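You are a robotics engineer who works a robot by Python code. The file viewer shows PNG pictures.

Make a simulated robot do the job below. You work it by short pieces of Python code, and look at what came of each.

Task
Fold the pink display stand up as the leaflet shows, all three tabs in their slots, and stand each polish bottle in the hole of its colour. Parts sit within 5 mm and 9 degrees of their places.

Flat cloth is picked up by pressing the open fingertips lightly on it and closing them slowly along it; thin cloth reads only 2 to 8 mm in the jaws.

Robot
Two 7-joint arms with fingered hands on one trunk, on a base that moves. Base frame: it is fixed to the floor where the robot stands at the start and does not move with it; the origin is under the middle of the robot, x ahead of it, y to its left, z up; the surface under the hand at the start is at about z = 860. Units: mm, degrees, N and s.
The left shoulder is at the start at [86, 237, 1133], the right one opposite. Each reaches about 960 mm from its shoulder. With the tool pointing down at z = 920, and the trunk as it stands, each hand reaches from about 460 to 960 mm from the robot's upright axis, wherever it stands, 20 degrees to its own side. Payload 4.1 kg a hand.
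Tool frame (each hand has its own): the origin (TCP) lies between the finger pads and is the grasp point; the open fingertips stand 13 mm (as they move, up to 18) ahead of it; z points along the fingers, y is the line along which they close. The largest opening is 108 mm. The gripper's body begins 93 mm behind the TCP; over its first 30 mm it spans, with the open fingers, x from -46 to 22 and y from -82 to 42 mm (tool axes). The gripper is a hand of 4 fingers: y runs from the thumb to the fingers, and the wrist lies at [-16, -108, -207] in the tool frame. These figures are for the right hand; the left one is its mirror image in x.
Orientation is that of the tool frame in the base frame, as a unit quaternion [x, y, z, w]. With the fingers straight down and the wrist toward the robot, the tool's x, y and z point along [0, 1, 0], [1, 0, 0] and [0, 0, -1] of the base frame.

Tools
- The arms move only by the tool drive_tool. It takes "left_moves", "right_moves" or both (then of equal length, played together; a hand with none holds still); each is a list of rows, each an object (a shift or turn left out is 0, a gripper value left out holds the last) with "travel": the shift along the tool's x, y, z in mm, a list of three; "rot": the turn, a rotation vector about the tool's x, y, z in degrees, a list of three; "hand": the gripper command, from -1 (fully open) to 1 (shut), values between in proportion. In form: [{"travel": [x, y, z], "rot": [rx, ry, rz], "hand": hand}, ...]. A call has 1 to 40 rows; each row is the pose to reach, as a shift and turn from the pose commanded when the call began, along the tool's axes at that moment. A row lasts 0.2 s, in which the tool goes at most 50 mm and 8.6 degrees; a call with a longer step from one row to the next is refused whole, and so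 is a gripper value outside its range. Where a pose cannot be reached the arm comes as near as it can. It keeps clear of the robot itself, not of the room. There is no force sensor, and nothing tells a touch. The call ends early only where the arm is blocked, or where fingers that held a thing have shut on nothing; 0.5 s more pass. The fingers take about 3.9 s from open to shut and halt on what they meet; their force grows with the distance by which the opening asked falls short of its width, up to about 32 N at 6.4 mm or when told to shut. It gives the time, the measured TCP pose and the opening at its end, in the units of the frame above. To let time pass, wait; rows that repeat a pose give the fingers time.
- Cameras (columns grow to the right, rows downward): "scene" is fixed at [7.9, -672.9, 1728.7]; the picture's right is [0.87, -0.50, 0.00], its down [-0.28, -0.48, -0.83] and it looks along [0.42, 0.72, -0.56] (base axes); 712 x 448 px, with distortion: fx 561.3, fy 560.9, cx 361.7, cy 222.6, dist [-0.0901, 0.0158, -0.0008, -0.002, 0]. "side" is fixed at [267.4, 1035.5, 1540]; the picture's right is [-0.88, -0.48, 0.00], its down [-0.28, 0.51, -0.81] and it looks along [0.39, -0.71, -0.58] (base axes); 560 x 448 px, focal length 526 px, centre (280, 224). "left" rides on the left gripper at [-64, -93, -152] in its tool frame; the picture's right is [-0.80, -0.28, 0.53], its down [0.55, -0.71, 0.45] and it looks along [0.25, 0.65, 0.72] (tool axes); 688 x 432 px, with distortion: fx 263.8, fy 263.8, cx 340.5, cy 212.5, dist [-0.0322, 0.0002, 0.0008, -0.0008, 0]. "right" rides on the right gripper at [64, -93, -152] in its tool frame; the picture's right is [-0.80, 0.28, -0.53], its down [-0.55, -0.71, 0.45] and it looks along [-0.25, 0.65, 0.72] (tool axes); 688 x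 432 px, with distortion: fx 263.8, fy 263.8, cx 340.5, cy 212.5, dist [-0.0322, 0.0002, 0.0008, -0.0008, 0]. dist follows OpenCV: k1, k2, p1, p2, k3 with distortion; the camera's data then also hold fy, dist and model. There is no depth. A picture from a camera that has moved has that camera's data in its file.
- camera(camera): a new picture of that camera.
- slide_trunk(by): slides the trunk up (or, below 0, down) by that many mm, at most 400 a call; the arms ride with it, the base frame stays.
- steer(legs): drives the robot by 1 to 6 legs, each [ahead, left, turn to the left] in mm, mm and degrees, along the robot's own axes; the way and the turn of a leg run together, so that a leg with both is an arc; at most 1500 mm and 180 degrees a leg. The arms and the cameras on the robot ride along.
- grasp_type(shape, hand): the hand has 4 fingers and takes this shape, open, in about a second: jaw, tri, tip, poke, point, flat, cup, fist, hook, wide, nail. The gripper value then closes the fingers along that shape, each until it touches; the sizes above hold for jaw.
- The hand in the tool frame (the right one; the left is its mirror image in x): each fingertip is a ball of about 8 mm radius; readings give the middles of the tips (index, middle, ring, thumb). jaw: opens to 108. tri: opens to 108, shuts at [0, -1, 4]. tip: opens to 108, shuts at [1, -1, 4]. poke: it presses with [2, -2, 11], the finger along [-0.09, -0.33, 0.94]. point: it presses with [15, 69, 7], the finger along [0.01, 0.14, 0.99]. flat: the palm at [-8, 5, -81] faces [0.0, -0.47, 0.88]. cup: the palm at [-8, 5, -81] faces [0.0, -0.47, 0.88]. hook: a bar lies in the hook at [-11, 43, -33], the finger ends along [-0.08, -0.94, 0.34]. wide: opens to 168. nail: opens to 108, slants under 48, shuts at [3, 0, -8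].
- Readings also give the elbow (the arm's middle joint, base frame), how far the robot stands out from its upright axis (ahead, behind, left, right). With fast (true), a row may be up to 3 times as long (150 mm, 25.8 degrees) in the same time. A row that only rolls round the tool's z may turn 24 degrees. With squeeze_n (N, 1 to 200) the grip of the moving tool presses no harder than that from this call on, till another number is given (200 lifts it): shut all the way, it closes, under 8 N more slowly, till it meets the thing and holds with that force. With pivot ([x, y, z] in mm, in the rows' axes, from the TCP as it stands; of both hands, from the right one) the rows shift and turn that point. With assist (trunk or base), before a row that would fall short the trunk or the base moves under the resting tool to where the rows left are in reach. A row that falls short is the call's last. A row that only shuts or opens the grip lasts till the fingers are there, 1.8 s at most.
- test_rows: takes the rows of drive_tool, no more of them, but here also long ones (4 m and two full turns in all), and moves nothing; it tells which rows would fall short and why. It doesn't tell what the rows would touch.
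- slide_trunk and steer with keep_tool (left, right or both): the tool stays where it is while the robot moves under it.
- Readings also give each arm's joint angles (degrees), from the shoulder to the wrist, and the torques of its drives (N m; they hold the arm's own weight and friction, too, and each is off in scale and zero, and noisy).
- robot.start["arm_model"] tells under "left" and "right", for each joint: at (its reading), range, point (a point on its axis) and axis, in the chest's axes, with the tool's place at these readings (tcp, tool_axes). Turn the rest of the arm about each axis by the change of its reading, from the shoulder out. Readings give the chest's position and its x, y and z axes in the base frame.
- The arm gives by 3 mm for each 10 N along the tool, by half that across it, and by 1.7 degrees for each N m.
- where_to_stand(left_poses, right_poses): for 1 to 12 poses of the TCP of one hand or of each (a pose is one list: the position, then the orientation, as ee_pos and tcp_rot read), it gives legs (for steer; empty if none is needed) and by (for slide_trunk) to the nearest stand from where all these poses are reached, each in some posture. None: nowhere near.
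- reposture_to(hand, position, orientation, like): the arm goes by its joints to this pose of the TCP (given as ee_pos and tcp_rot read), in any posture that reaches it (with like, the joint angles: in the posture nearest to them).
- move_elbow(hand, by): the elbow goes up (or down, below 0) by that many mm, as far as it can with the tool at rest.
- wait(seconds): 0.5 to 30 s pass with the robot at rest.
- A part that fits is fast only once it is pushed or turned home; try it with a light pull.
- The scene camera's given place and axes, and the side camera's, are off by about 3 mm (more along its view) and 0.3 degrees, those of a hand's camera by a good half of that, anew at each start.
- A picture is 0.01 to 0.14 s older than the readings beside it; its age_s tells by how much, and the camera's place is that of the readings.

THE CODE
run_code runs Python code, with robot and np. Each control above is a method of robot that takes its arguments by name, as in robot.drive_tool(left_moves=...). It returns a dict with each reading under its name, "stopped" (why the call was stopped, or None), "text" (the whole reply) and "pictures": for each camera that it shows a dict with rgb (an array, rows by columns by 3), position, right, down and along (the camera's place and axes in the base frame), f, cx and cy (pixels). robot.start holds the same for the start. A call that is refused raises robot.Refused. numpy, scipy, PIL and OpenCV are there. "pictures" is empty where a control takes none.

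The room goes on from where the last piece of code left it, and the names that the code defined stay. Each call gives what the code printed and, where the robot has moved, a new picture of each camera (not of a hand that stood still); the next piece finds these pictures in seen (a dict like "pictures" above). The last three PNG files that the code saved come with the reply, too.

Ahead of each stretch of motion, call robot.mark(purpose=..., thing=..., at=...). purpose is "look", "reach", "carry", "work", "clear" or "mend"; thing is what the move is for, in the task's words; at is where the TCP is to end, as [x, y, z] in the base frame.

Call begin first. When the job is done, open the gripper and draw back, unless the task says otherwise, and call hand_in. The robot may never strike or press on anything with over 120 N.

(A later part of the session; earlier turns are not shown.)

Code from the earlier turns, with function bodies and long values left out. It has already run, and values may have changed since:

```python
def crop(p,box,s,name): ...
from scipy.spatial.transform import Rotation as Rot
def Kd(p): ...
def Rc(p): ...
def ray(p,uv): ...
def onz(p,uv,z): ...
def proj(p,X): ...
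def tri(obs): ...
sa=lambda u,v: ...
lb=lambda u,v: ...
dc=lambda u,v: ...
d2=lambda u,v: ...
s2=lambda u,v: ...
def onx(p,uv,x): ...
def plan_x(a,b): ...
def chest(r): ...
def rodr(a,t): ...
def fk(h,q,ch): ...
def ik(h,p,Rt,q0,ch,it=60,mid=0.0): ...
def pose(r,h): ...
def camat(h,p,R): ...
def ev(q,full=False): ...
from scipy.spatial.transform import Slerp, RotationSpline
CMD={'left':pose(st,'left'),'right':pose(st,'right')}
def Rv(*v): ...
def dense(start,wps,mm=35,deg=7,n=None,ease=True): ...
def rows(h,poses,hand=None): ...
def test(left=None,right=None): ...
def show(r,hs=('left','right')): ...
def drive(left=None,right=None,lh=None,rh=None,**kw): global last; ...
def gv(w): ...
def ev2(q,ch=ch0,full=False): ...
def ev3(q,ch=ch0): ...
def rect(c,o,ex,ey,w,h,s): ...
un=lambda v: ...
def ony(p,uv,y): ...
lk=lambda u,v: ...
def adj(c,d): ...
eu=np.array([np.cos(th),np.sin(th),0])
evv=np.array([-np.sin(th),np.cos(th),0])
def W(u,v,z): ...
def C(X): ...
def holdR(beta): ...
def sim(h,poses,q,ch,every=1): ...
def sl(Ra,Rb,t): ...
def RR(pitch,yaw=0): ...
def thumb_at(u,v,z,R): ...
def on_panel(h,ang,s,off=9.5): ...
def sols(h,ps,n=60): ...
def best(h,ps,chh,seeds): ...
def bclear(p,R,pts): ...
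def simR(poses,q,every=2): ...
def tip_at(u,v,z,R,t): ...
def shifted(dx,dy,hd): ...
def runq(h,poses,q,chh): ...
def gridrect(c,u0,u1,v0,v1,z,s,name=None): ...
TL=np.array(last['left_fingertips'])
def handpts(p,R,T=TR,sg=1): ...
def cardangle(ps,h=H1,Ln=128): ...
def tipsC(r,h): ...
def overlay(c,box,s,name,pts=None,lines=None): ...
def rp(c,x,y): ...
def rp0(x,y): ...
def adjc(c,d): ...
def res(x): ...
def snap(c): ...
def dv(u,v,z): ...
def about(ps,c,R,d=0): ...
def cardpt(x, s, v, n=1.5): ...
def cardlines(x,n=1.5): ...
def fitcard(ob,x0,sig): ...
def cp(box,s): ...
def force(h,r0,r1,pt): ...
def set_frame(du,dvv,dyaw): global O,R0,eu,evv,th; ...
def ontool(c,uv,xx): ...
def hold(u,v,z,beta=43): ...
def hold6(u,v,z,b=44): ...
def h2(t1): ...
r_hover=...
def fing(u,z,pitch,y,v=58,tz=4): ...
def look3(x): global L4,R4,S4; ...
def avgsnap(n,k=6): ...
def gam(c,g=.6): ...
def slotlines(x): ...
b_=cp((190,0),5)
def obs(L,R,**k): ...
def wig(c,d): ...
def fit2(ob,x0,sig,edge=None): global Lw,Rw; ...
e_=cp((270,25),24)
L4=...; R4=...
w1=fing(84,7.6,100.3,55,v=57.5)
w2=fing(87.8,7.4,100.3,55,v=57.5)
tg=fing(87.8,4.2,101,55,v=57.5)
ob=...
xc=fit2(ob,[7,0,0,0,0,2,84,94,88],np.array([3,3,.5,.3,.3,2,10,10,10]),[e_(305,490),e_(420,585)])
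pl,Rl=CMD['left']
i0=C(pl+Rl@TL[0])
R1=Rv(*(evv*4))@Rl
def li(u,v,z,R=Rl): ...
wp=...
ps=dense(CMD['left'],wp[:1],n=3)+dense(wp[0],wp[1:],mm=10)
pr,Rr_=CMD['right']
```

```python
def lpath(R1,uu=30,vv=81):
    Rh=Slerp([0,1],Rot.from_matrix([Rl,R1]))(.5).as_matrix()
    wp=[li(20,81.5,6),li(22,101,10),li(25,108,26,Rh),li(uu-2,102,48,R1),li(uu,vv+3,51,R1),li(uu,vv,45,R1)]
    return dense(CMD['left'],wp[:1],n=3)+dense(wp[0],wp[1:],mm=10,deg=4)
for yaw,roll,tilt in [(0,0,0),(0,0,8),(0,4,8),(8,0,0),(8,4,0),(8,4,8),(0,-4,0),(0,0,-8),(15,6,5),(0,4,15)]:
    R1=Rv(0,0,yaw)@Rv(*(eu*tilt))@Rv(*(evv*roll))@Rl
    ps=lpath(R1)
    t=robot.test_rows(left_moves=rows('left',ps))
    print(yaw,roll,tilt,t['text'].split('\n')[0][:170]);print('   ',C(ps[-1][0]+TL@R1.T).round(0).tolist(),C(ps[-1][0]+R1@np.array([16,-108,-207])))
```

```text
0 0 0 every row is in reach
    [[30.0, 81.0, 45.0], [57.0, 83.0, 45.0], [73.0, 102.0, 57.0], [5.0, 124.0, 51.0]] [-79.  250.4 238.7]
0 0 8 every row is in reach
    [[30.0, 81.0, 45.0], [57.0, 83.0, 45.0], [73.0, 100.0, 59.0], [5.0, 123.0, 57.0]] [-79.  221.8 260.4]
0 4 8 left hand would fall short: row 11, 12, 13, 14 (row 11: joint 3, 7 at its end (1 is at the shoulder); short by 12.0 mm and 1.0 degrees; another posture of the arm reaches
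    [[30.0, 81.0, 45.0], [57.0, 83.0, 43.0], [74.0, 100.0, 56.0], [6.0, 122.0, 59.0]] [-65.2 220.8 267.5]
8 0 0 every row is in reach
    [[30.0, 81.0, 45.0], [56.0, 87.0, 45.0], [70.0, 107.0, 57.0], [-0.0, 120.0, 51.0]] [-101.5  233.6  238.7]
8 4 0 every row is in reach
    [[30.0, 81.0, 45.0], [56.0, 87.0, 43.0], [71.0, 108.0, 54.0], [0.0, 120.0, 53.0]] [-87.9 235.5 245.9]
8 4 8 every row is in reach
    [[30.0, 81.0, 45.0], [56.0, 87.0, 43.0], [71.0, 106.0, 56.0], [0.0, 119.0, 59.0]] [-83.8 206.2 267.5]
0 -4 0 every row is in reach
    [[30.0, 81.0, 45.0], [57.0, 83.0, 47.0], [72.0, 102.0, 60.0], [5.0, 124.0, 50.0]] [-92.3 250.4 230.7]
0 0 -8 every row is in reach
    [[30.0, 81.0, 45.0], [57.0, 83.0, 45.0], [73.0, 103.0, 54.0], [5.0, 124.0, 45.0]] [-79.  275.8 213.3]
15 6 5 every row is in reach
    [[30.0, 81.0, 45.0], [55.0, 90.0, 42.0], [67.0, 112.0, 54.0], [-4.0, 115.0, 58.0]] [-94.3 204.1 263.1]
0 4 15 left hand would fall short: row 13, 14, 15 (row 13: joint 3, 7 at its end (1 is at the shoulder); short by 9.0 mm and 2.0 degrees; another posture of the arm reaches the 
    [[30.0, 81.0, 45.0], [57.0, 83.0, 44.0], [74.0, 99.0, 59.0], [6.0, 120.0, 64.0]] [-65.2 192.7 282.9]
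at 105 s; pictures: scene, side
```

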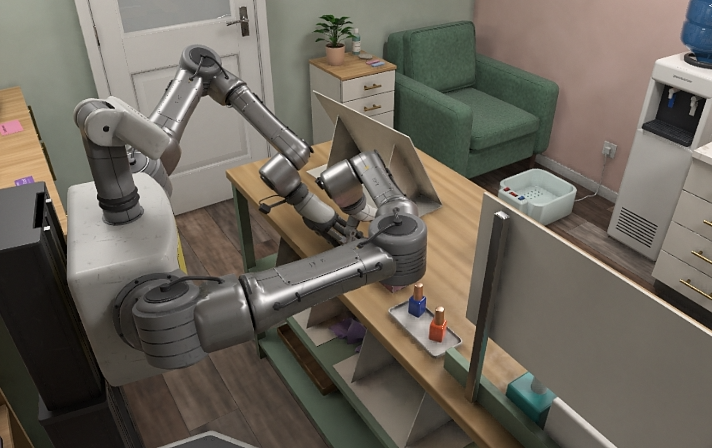

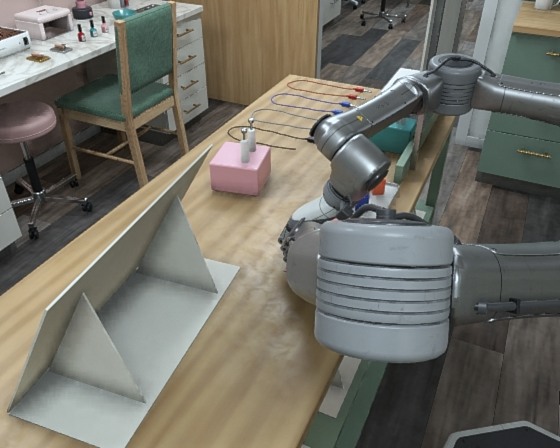

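```python
R1=Rv(0,0,8)@Rv(*(eu*-2))@Rv(*(evv*4))@Rl
ps=lpath(R1,33,77)
t=test(left=ps)
if t['text'].startswith('every'):
    robot.mark(purpose='reach',thing='top of the pink display stand',at=ps[-1][0].tolist())
    r=drive(left=ps);show(r,['right'])
    r_hover2=r
    look3(xc)
    overlay(gam(L4,.7),(190,0,430,220),5,'b.png',None,cardlines(xc,-1.5));crop(gam(R4,.7),(240,140,520,400),4,'a.png');crop(gam(L4,.7),(190,0,430,220),5,'c.png')
```

```text
every row is in reach
left fingertips at the last pose, as now bent (base frame): [[580.0, 325.0, 908.0], [607.0, 332.0, 906.0], [618.0, 353.0, 916.0], [548.0, 363.0, 914.0]]
t 108.7 stopped None chest [5.2, 220.3, 1126.3]
left [528.8 418.3 891.6] err [-0.2  1.1  1.1] [-0.  -0.  -0.4] open 0.2 
  q [111.2, 81.0, -125.0, 123.7, -107.8, 27.5, -155.3] elbow [337.4, 717.4, 1303.4] 
  tq [14.47, 1.18, 7.59, -0.74, 0.45, -0.77, 0.07] 
  tips [[-13.1, 104.4, -26.6], [12.1, 114.6, -21.7], [35.6, 104.9, -26.1], [-13.8, 54.2, -30.3]]
t 108.7 stopped None chest [5.2, 220.3, 1126.3]
right [583.8 315.5 885.3] err [1.2 1.1 3.4] [ 0.3 -0.7  0.2] open 69.1 
  q [91.1, 17.4, -75.8, 80.8, -114.4, 79.0, -105.5] elbow [451.3, -32.0, 1153.7] 
  tq [17.2, 7.57, 5.53, 2.04, 0.32, -0.01, -0.15] 
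  tips [[9.0, 46.6, 5.0], [-9.6, 48.3, 3.6], [-26.5, 49.0, -0.1], [-2.7, -35.1, 2.5]]
[[ 33.   77.6  45.8]
 [ 59.8  84.   44.9]
 [ 72.9 104.3  54.1]
 [  3.3 117.7  52.3]] [[80.8 77.7  8.8]
 [82.7 59.1  9.8]
 [84.1 42.2 13.2]
 [ 0.9 65.7 25.8]] [-2.9  2.7  3.2]
at 109 s; pictures: scene, left, side, b.png, a.png, c.png
```

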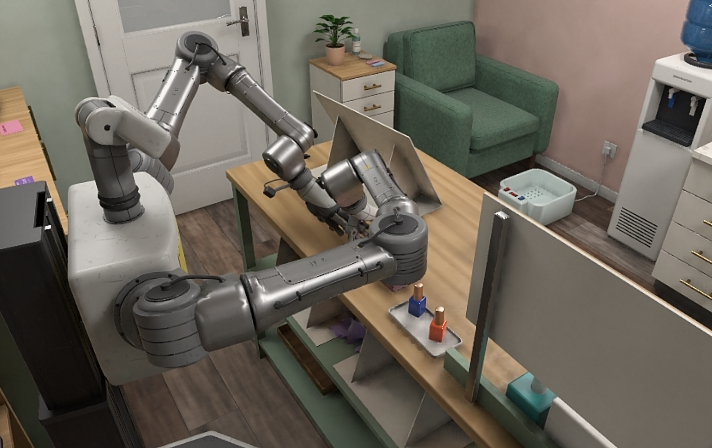

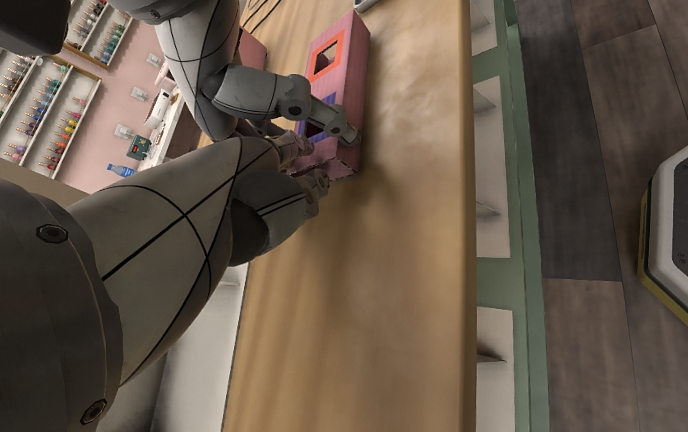

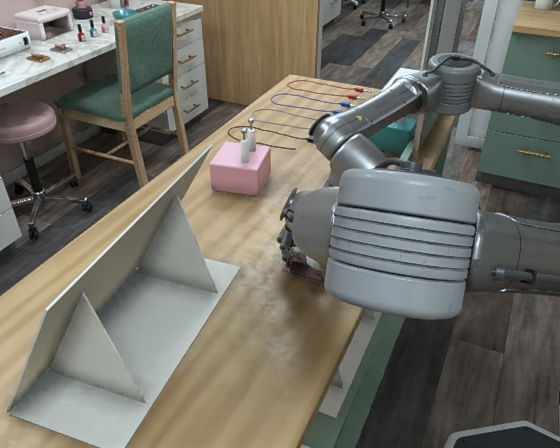

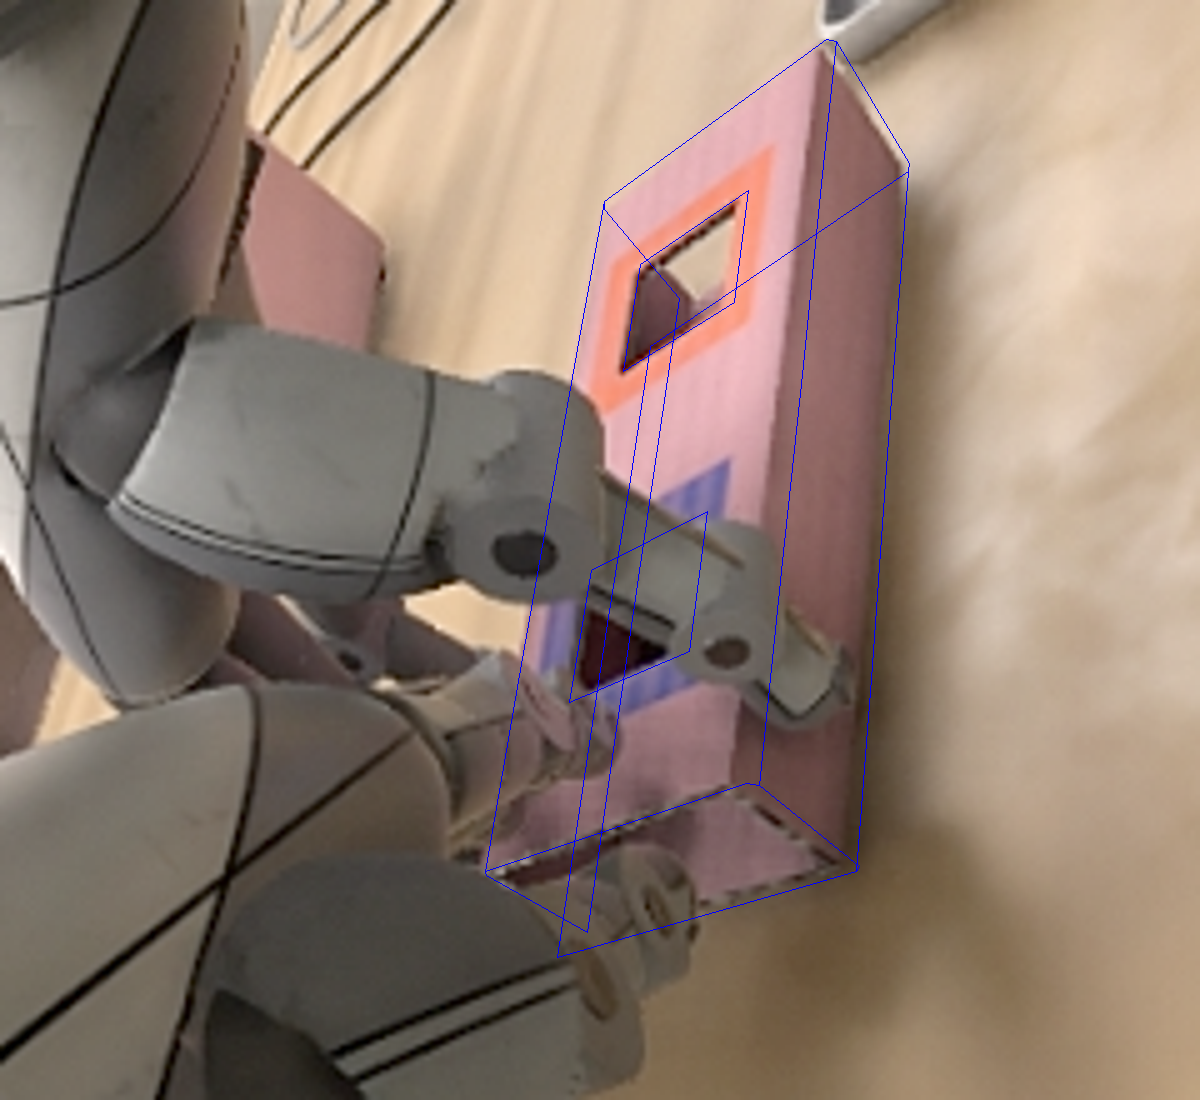

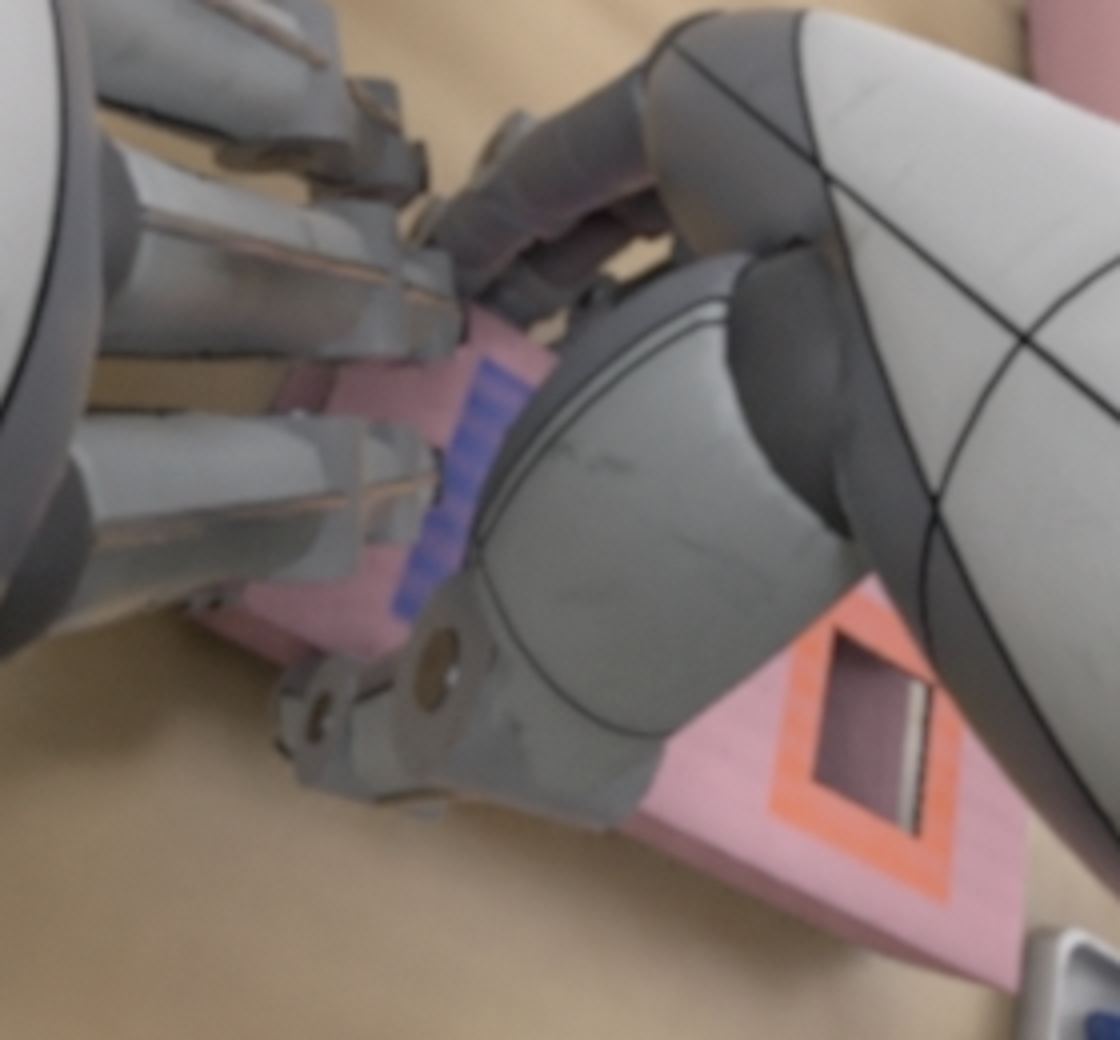

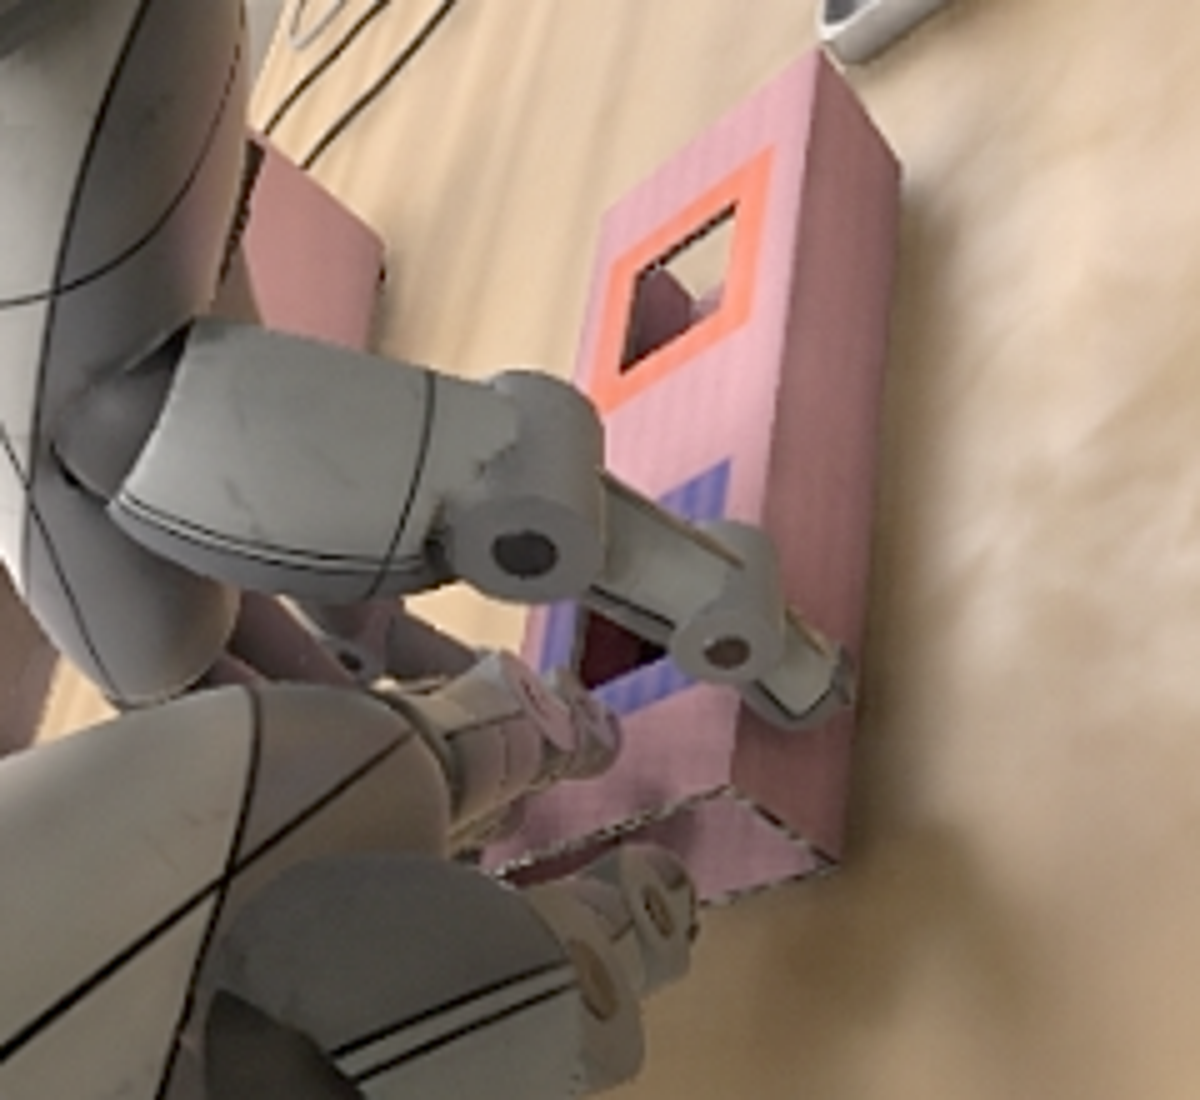

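```python
L6,R6=L4,R4
ob=obs(dict(onr=(776,144),ofr=(612,263),onl=(750,319),bnr=(731,457),t3r=(604,215),t2r=(817,50),t2l=(728,785),c1l=(840,864),c1r=(901,166)),
 dict(bfl=(485,357),bnl=(389,611),onl=(769,808),onr=(948,905),t2r=(1017,992),c1l=(190,615),c1r=(868,948)))
xc=fit2(ob,[14,0,0,0,0,2,84,94,88],np.array([3,3,2,.3,1.5,2,10,10,10]),[b_(668,272),b_(692,298)])
overlay(gam(Lw,.5),(308,35,345,82),22,'a.png',None,cardlines(xc,1.5)[:2]+slotlines(xc))
tg=li(35,77,25,R1)
robot.mark(purpose='work',thing='tabs of the pink display stand',at=tg[0].tolist())
r=drive(left=dense(CMD['left'],[li(35,77,40,R1),tg],n=7));show(r,['right'])
print(tipsC(r,'left'),tipsC(r,'right'),force('left',r_hover2,r,W(48,80,33)))
L4=snap('left');R4=snap('right')
crop(gam(L4,.7),(190,0,430,220),5,'b.png');crop(gam(R4,.7),(240,140,520,400),4,'c.png')
```

```text
[13.8, -1.7, 0.4, 0.1, 0.1, 2.7, 84.8, 94.6, 88.9] cam [0.0, 1.1, -0.2, -0.1, -0.1, 0.0, -0.0, -0.9, 0.1, 0.1, 0.1, 0.3] res [-0.6, 0.9, 0.8, 0.0, 0.0, -0.3, -0.0, 1.1, -0.3, -1.0, -0.1, -1.0, -0.2, -0.5, 0.4, 0.3, 0.2, 0.4, 0.6, 1.9, 1.7, 0.6, 0.4, 0.7, -1.6, -1.4, -0.4, -0.6, -2.7, -1.9, 2.2, 0.8, -0.1, 0.0]
sd [1.2 1.  1.  0.2 1.5 0.3 1.6 0.6 1.1] sd th12 1.55
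rel: c2 [-2.9  0.  30.4] c3 [63.4  0.  31.1] tab [64.4  0.  -1.6]
t 110.6 stopped None chest [4.3, 220.5, 1125.2]
left [531.3 417.4 876.6] err [0.3 0.1 6.1] [-2.  -1.5 -0.2] open 0.2 
  q [107.0, 81.1, -122.4, 124.0, -115.1, 26.0, -149.7] elbow [334.0, 721.5, 1292.3] 
  tq [11.03, -0.72, 5.37, -0.18, 0.33, 0.02, 0.01] 
  tips [[-12.3, 106.5, -28.5], [12.2, 117.0, -24.0], [35.6, 104.9, -26.1], [-13.8, 54.2, -30.3]]
t 110.6 stopped None chest [4.3, 220.5, 1125.2]
right [583.6 315.3 884.8] err [1.  0.9 2.9] [ 0.1 -0.8  0.2] open 69.3 
  q [91.0, 17.4, -75.9, 80.7, -114.5, 78.9, -105.6] elbow [451.3, -32.0, 1153.7] 
  tq [18.59, 6.9, 7.07, 2.94, 0.64, -0.4, -0.04] 
  tips [[9.3, 47.8, 5.8], [-9.4, 48.7, 3.9], [-27.2, 49.5, -0.3], [-2.4, -33.8, 3.4]]
[[ 36.9  76.   37.3]
 [ 63.3  81.7  37.1]
 [ 74.9 104.6  43.6]
 [  5.3 117.7  39.7]] [[81.6 77.8  7.4]
 [82.9 59.1  9.1]
 [84.5 41.3 13. ]
 [ 1.8 65.8 24.1]] [-1.6  2.7  8.2]
at 111 s; pictures: scene, left, side, a.png, b.png, c.png
```

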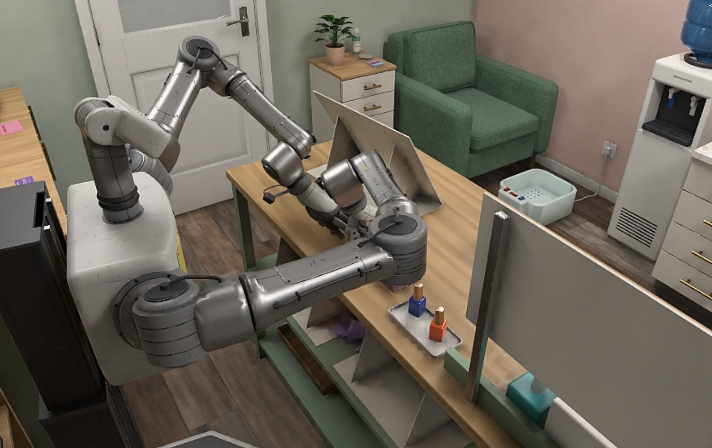

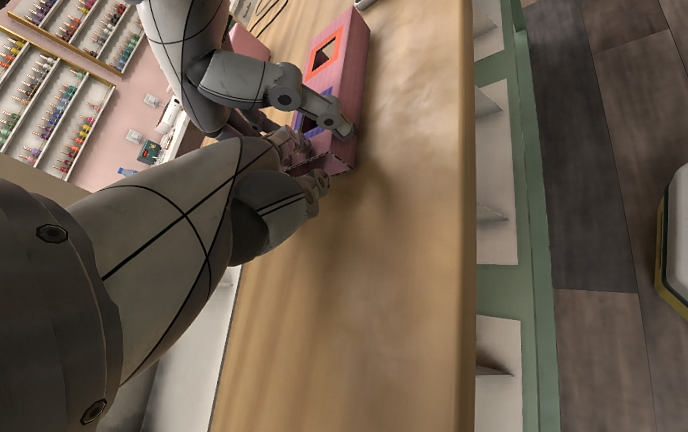

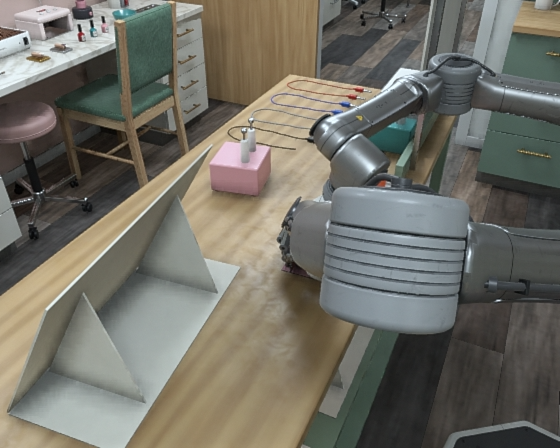

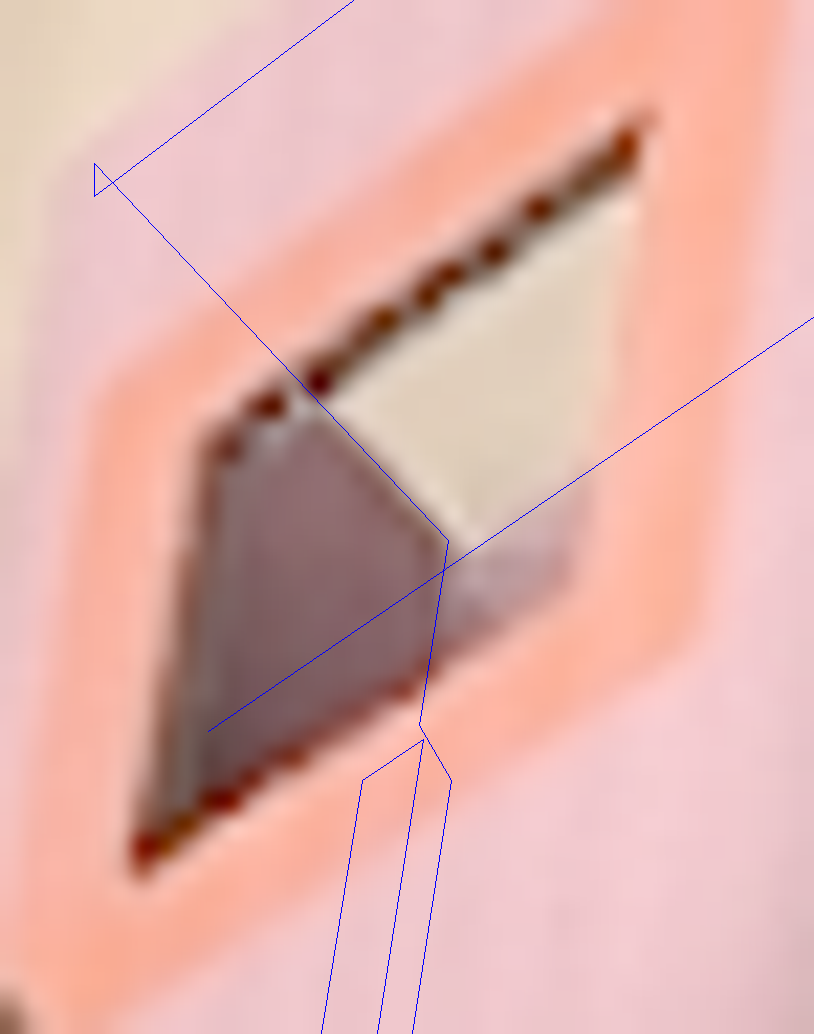

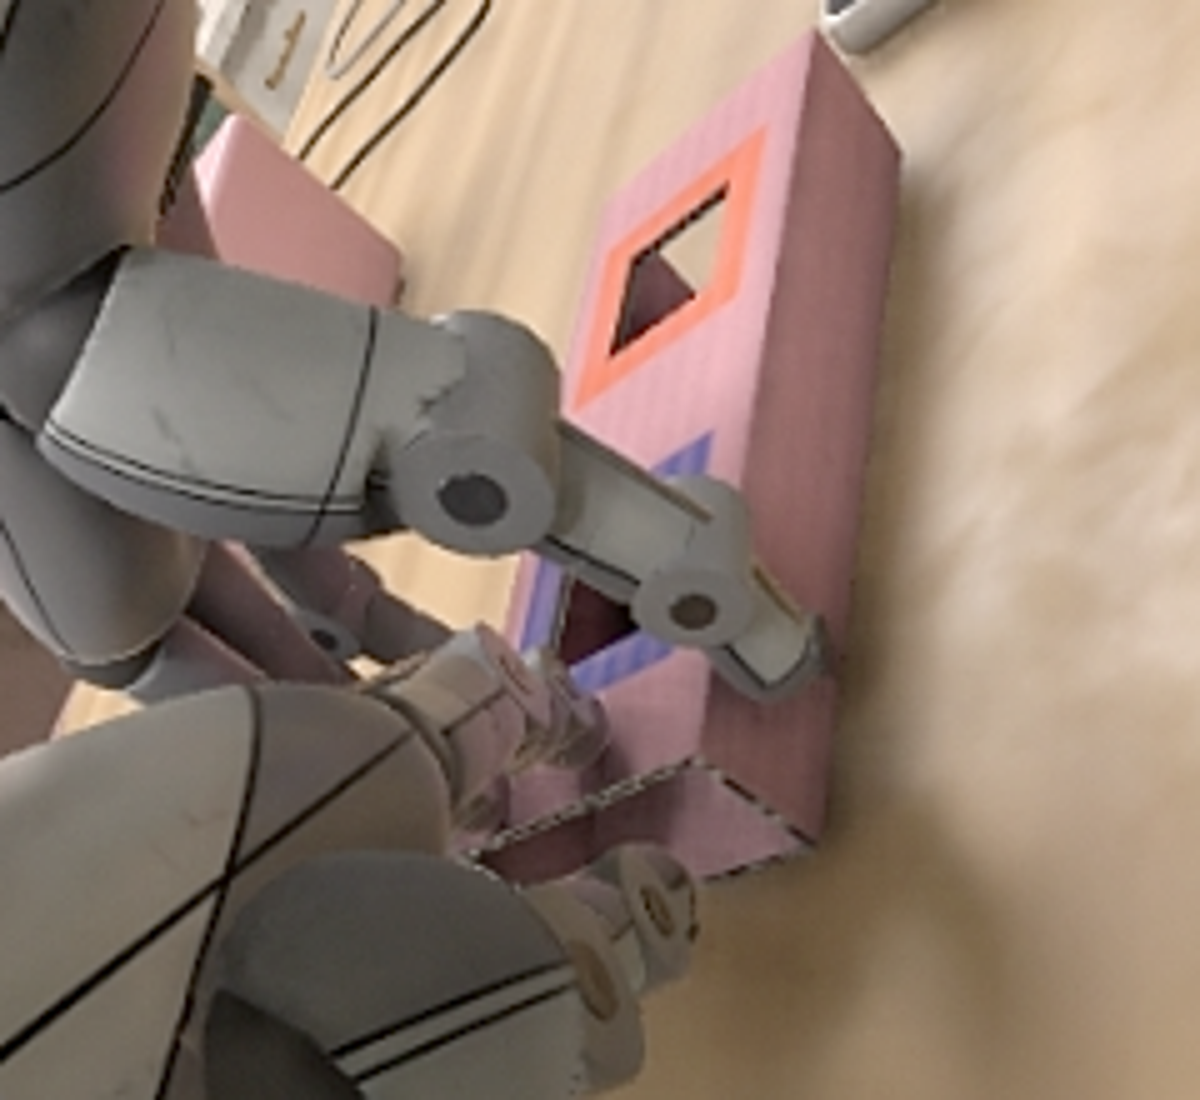

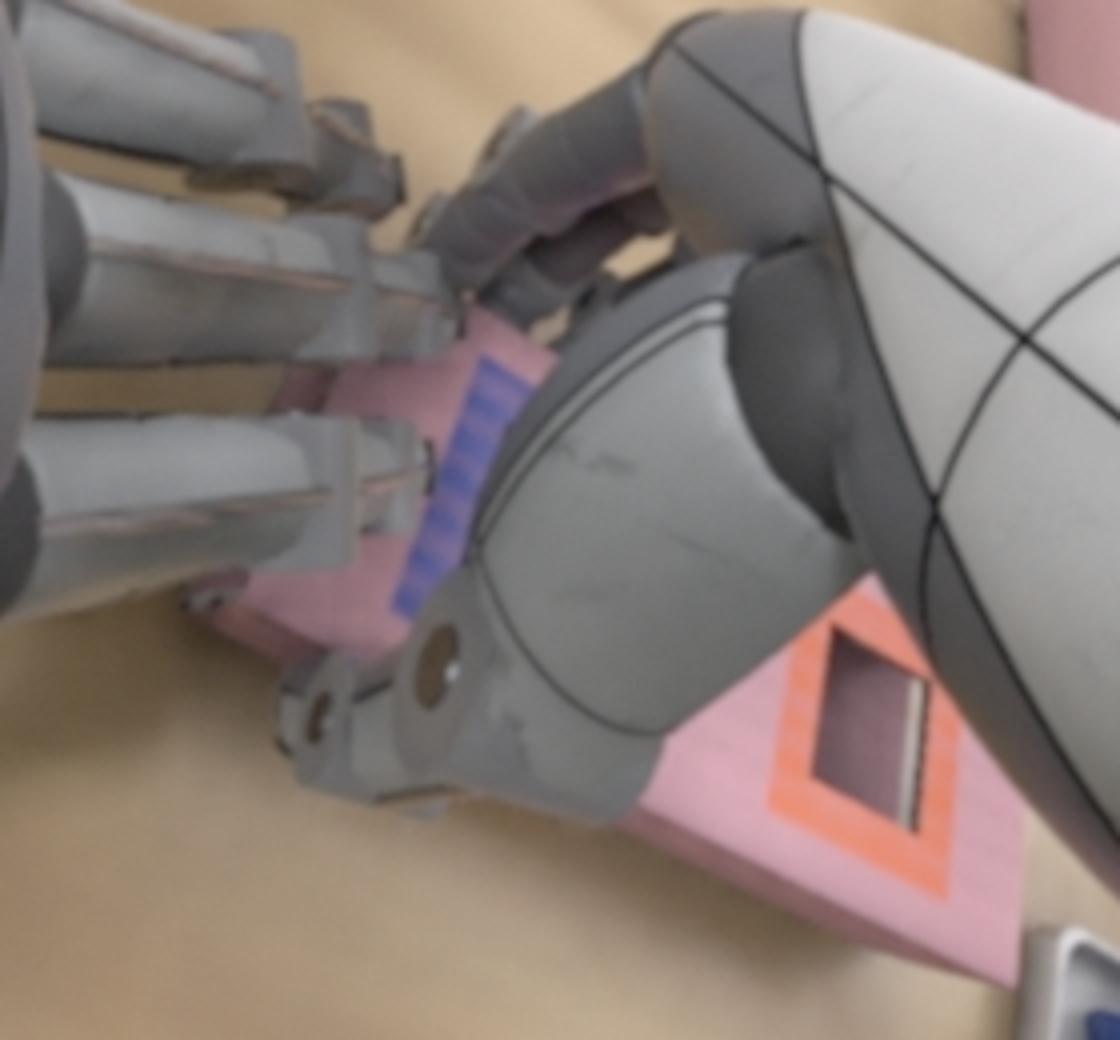

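```python
ob=obs(dict(onr=(767,123),ofr=(610,250),onl=(734,296),ofl=(575,412),bnr=(714,429),t3r=(607,205),t2r=(812,30),t2l=(693,757),t3l=(470,850),c1l=(818,843),c1r=(903,152)),
 dict(bfl=(483,355),bnl=(388,608),onl=(766,805),onr=(945,901),t2r=(1015,988),c1l=(187,612),c1r=(868,945)))
xc=fit2(ob,[14,0,0,0,0,2,84,94,88],np.array([3,3,.7,.3,.3,2,10,10,10]),[b_(666,256),b_(696,292)])
overlay(gam(Lw,.5),(275,135,365,185),13,'a.png',None,cardlines(xc,1.5)[:1]+cardlines(xc,-1.5)[:1])
D4=snap('side')
overlay(gam(D4,.5),(270,245,335,290),16,'b.png',None,cardlines(xc,0)[:1])
crop(gam(D4,.5),(270,245,335,290),16,'c.png')
```

```text
[15.3, -2.3, -0.4, -0.2, -0.0, 2.4, 85.1, 95.6, 87.8] cam [-0.9, 0.6, 0.4, 0.2, -0.1, 0.0, 0.7, -0.4, 0.5, -0.2, -0.0, -0.0] res [-0.3, 1.1, 1.0, 0.5, 0.7, -0.4, 1.3, -0.8, -0.2, 1.5, -0.4, -0.5, -0.3, -1.0, 0.5, -0.9, -2.1, 0.7, 0.5, 0.0, -0.5, -0.3, 0.0, 1.9, 1.6, 0.2, 0.7, 0.5, -1.4, -1.2, -0.3, -0.5, -2.2, -1.9, 1.8, 1.0, -0.6, 0.4]
sd [1.2 1.  0.6 0.2 0.3 0.3 0.6 0.5 1.1] sd th12 0.5
rel: c2 [-2.7  0.  30.4] c3 [63.6  0.  29.6] tab [64.4  0.  -3.1]
at 111 s; pictures: a.png, b.png, c.png
```

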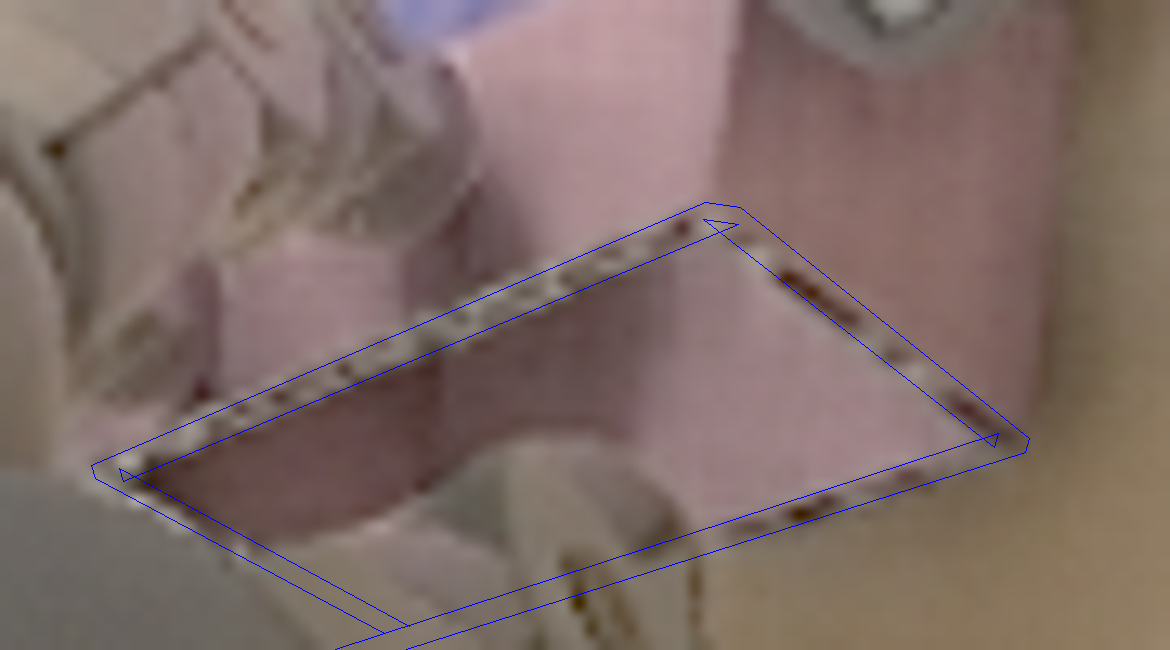

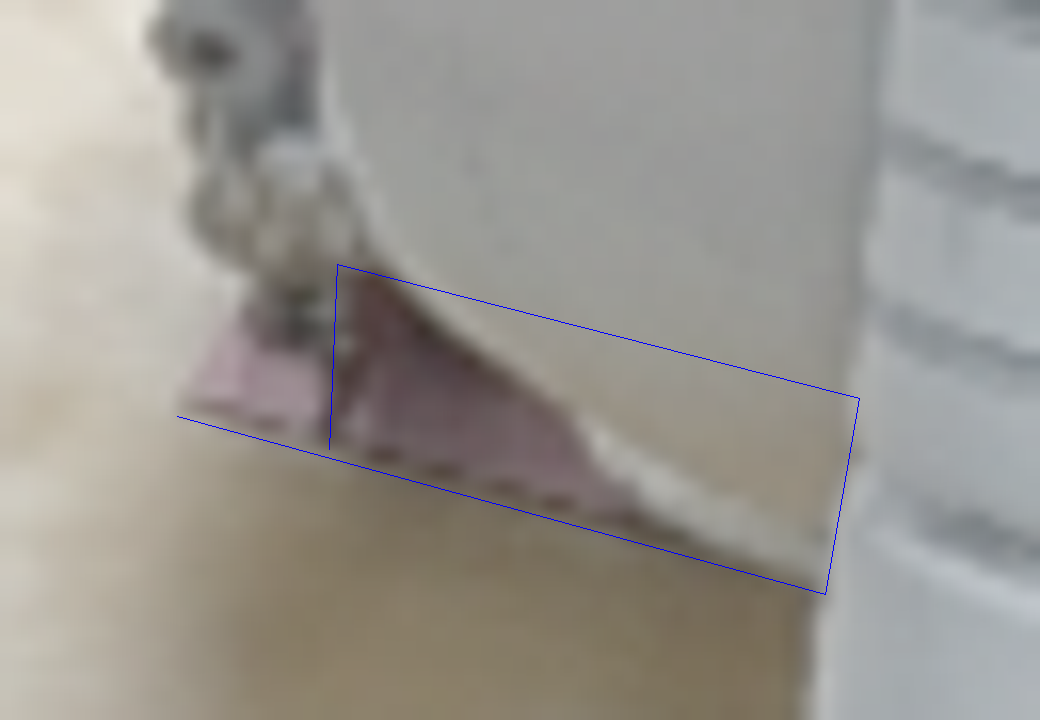

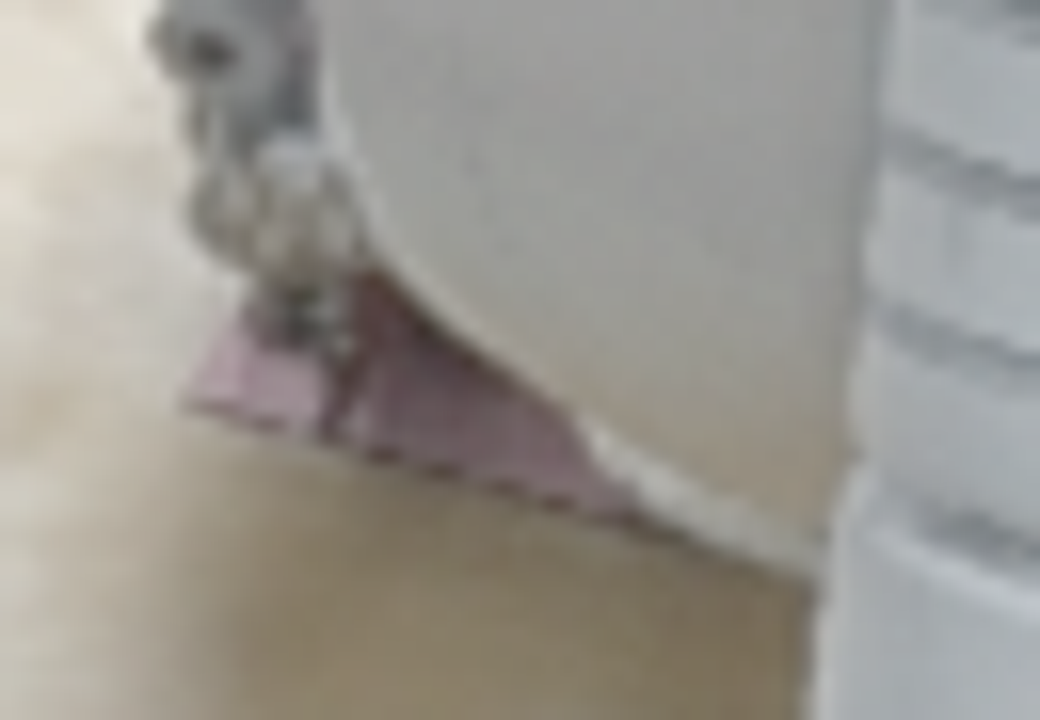

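```python
L7,R7=L4,R4
tg=li(41,77,11,R1)
robot.mark(purpose='work',thing='tabs of the pink display stand',at=tg[0].tolist())
r=drive(left=dense(CMD['left'],[tg],n=6));show(r,['right'])
print(tipsC(r,'left'),tipsC(r,'right'),force('left',r_hover2,r,W(48,80,33)))
L4=snap('left');R4=snap('right')
crop(gam(L4,.7),(190,0,430,220),5,'b.png');crop(gam(R4,.7),(240,140,520,400),4,'c.png')
```

```text
t 112.3 stopped None chest [2.0, 220.7, 1127.0]
left [536.7 416.4 870.6] err [-0.2 -1.3 14.1] [-4.6 -3.6 -1.1] open 0.2 
  q [103.6, 81.9, -120.3, 123.6, -120.1, 23.0, -147.2] elbow [332.7, 727.2, 1276.7] 
  tq [5.24, -2.49, 0.79, -1.85, -0.07, 2.31, -0.04] 
  tips [[-13.4, 105.2, -28.9], [11.7, 115.5, -22.6], [35.6, 104.9, -26.1], [-13.8, 54.2, -30.3]]
t 112.3 stopped None chest [2.0, 220.7, 1127.0]
right [584.1 313.6 884.3] err [ 1.5 -0.8  2.4] [ 0.  -0.9 -0. ] open 70.4 
  q [90.9, 17.4, -75.9, 80.4, -114.5, 78.8, -105.8] elbow [453.5, -29.4, 1152.9] 
  tq [18.88, 4.88, 7.3, 3.45, 1.46, -0.33, -0.1] 
  tips [[9.2, 49.0, 4.8], [-10.4, 49.5, 3.9], [-27.2, 49.5, -0.3], [-3.4, -33.2, 2.5]]
[[ 38.1  75.6  37.6]
 [ 65.3  81.6  36.4]
 [ 78.  103.5  43.7]
 [  8.8 117.4  36.8]] [[83.4 75.7  7.7]
 [84.1 56.1  8.5]
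 [84.8 39.3 12.7]
 [ 2.9 63.2 24.3]] [-7.   4.2 22.2]
at 112 s; pictures: scene, left, side, b.png, c.png
```

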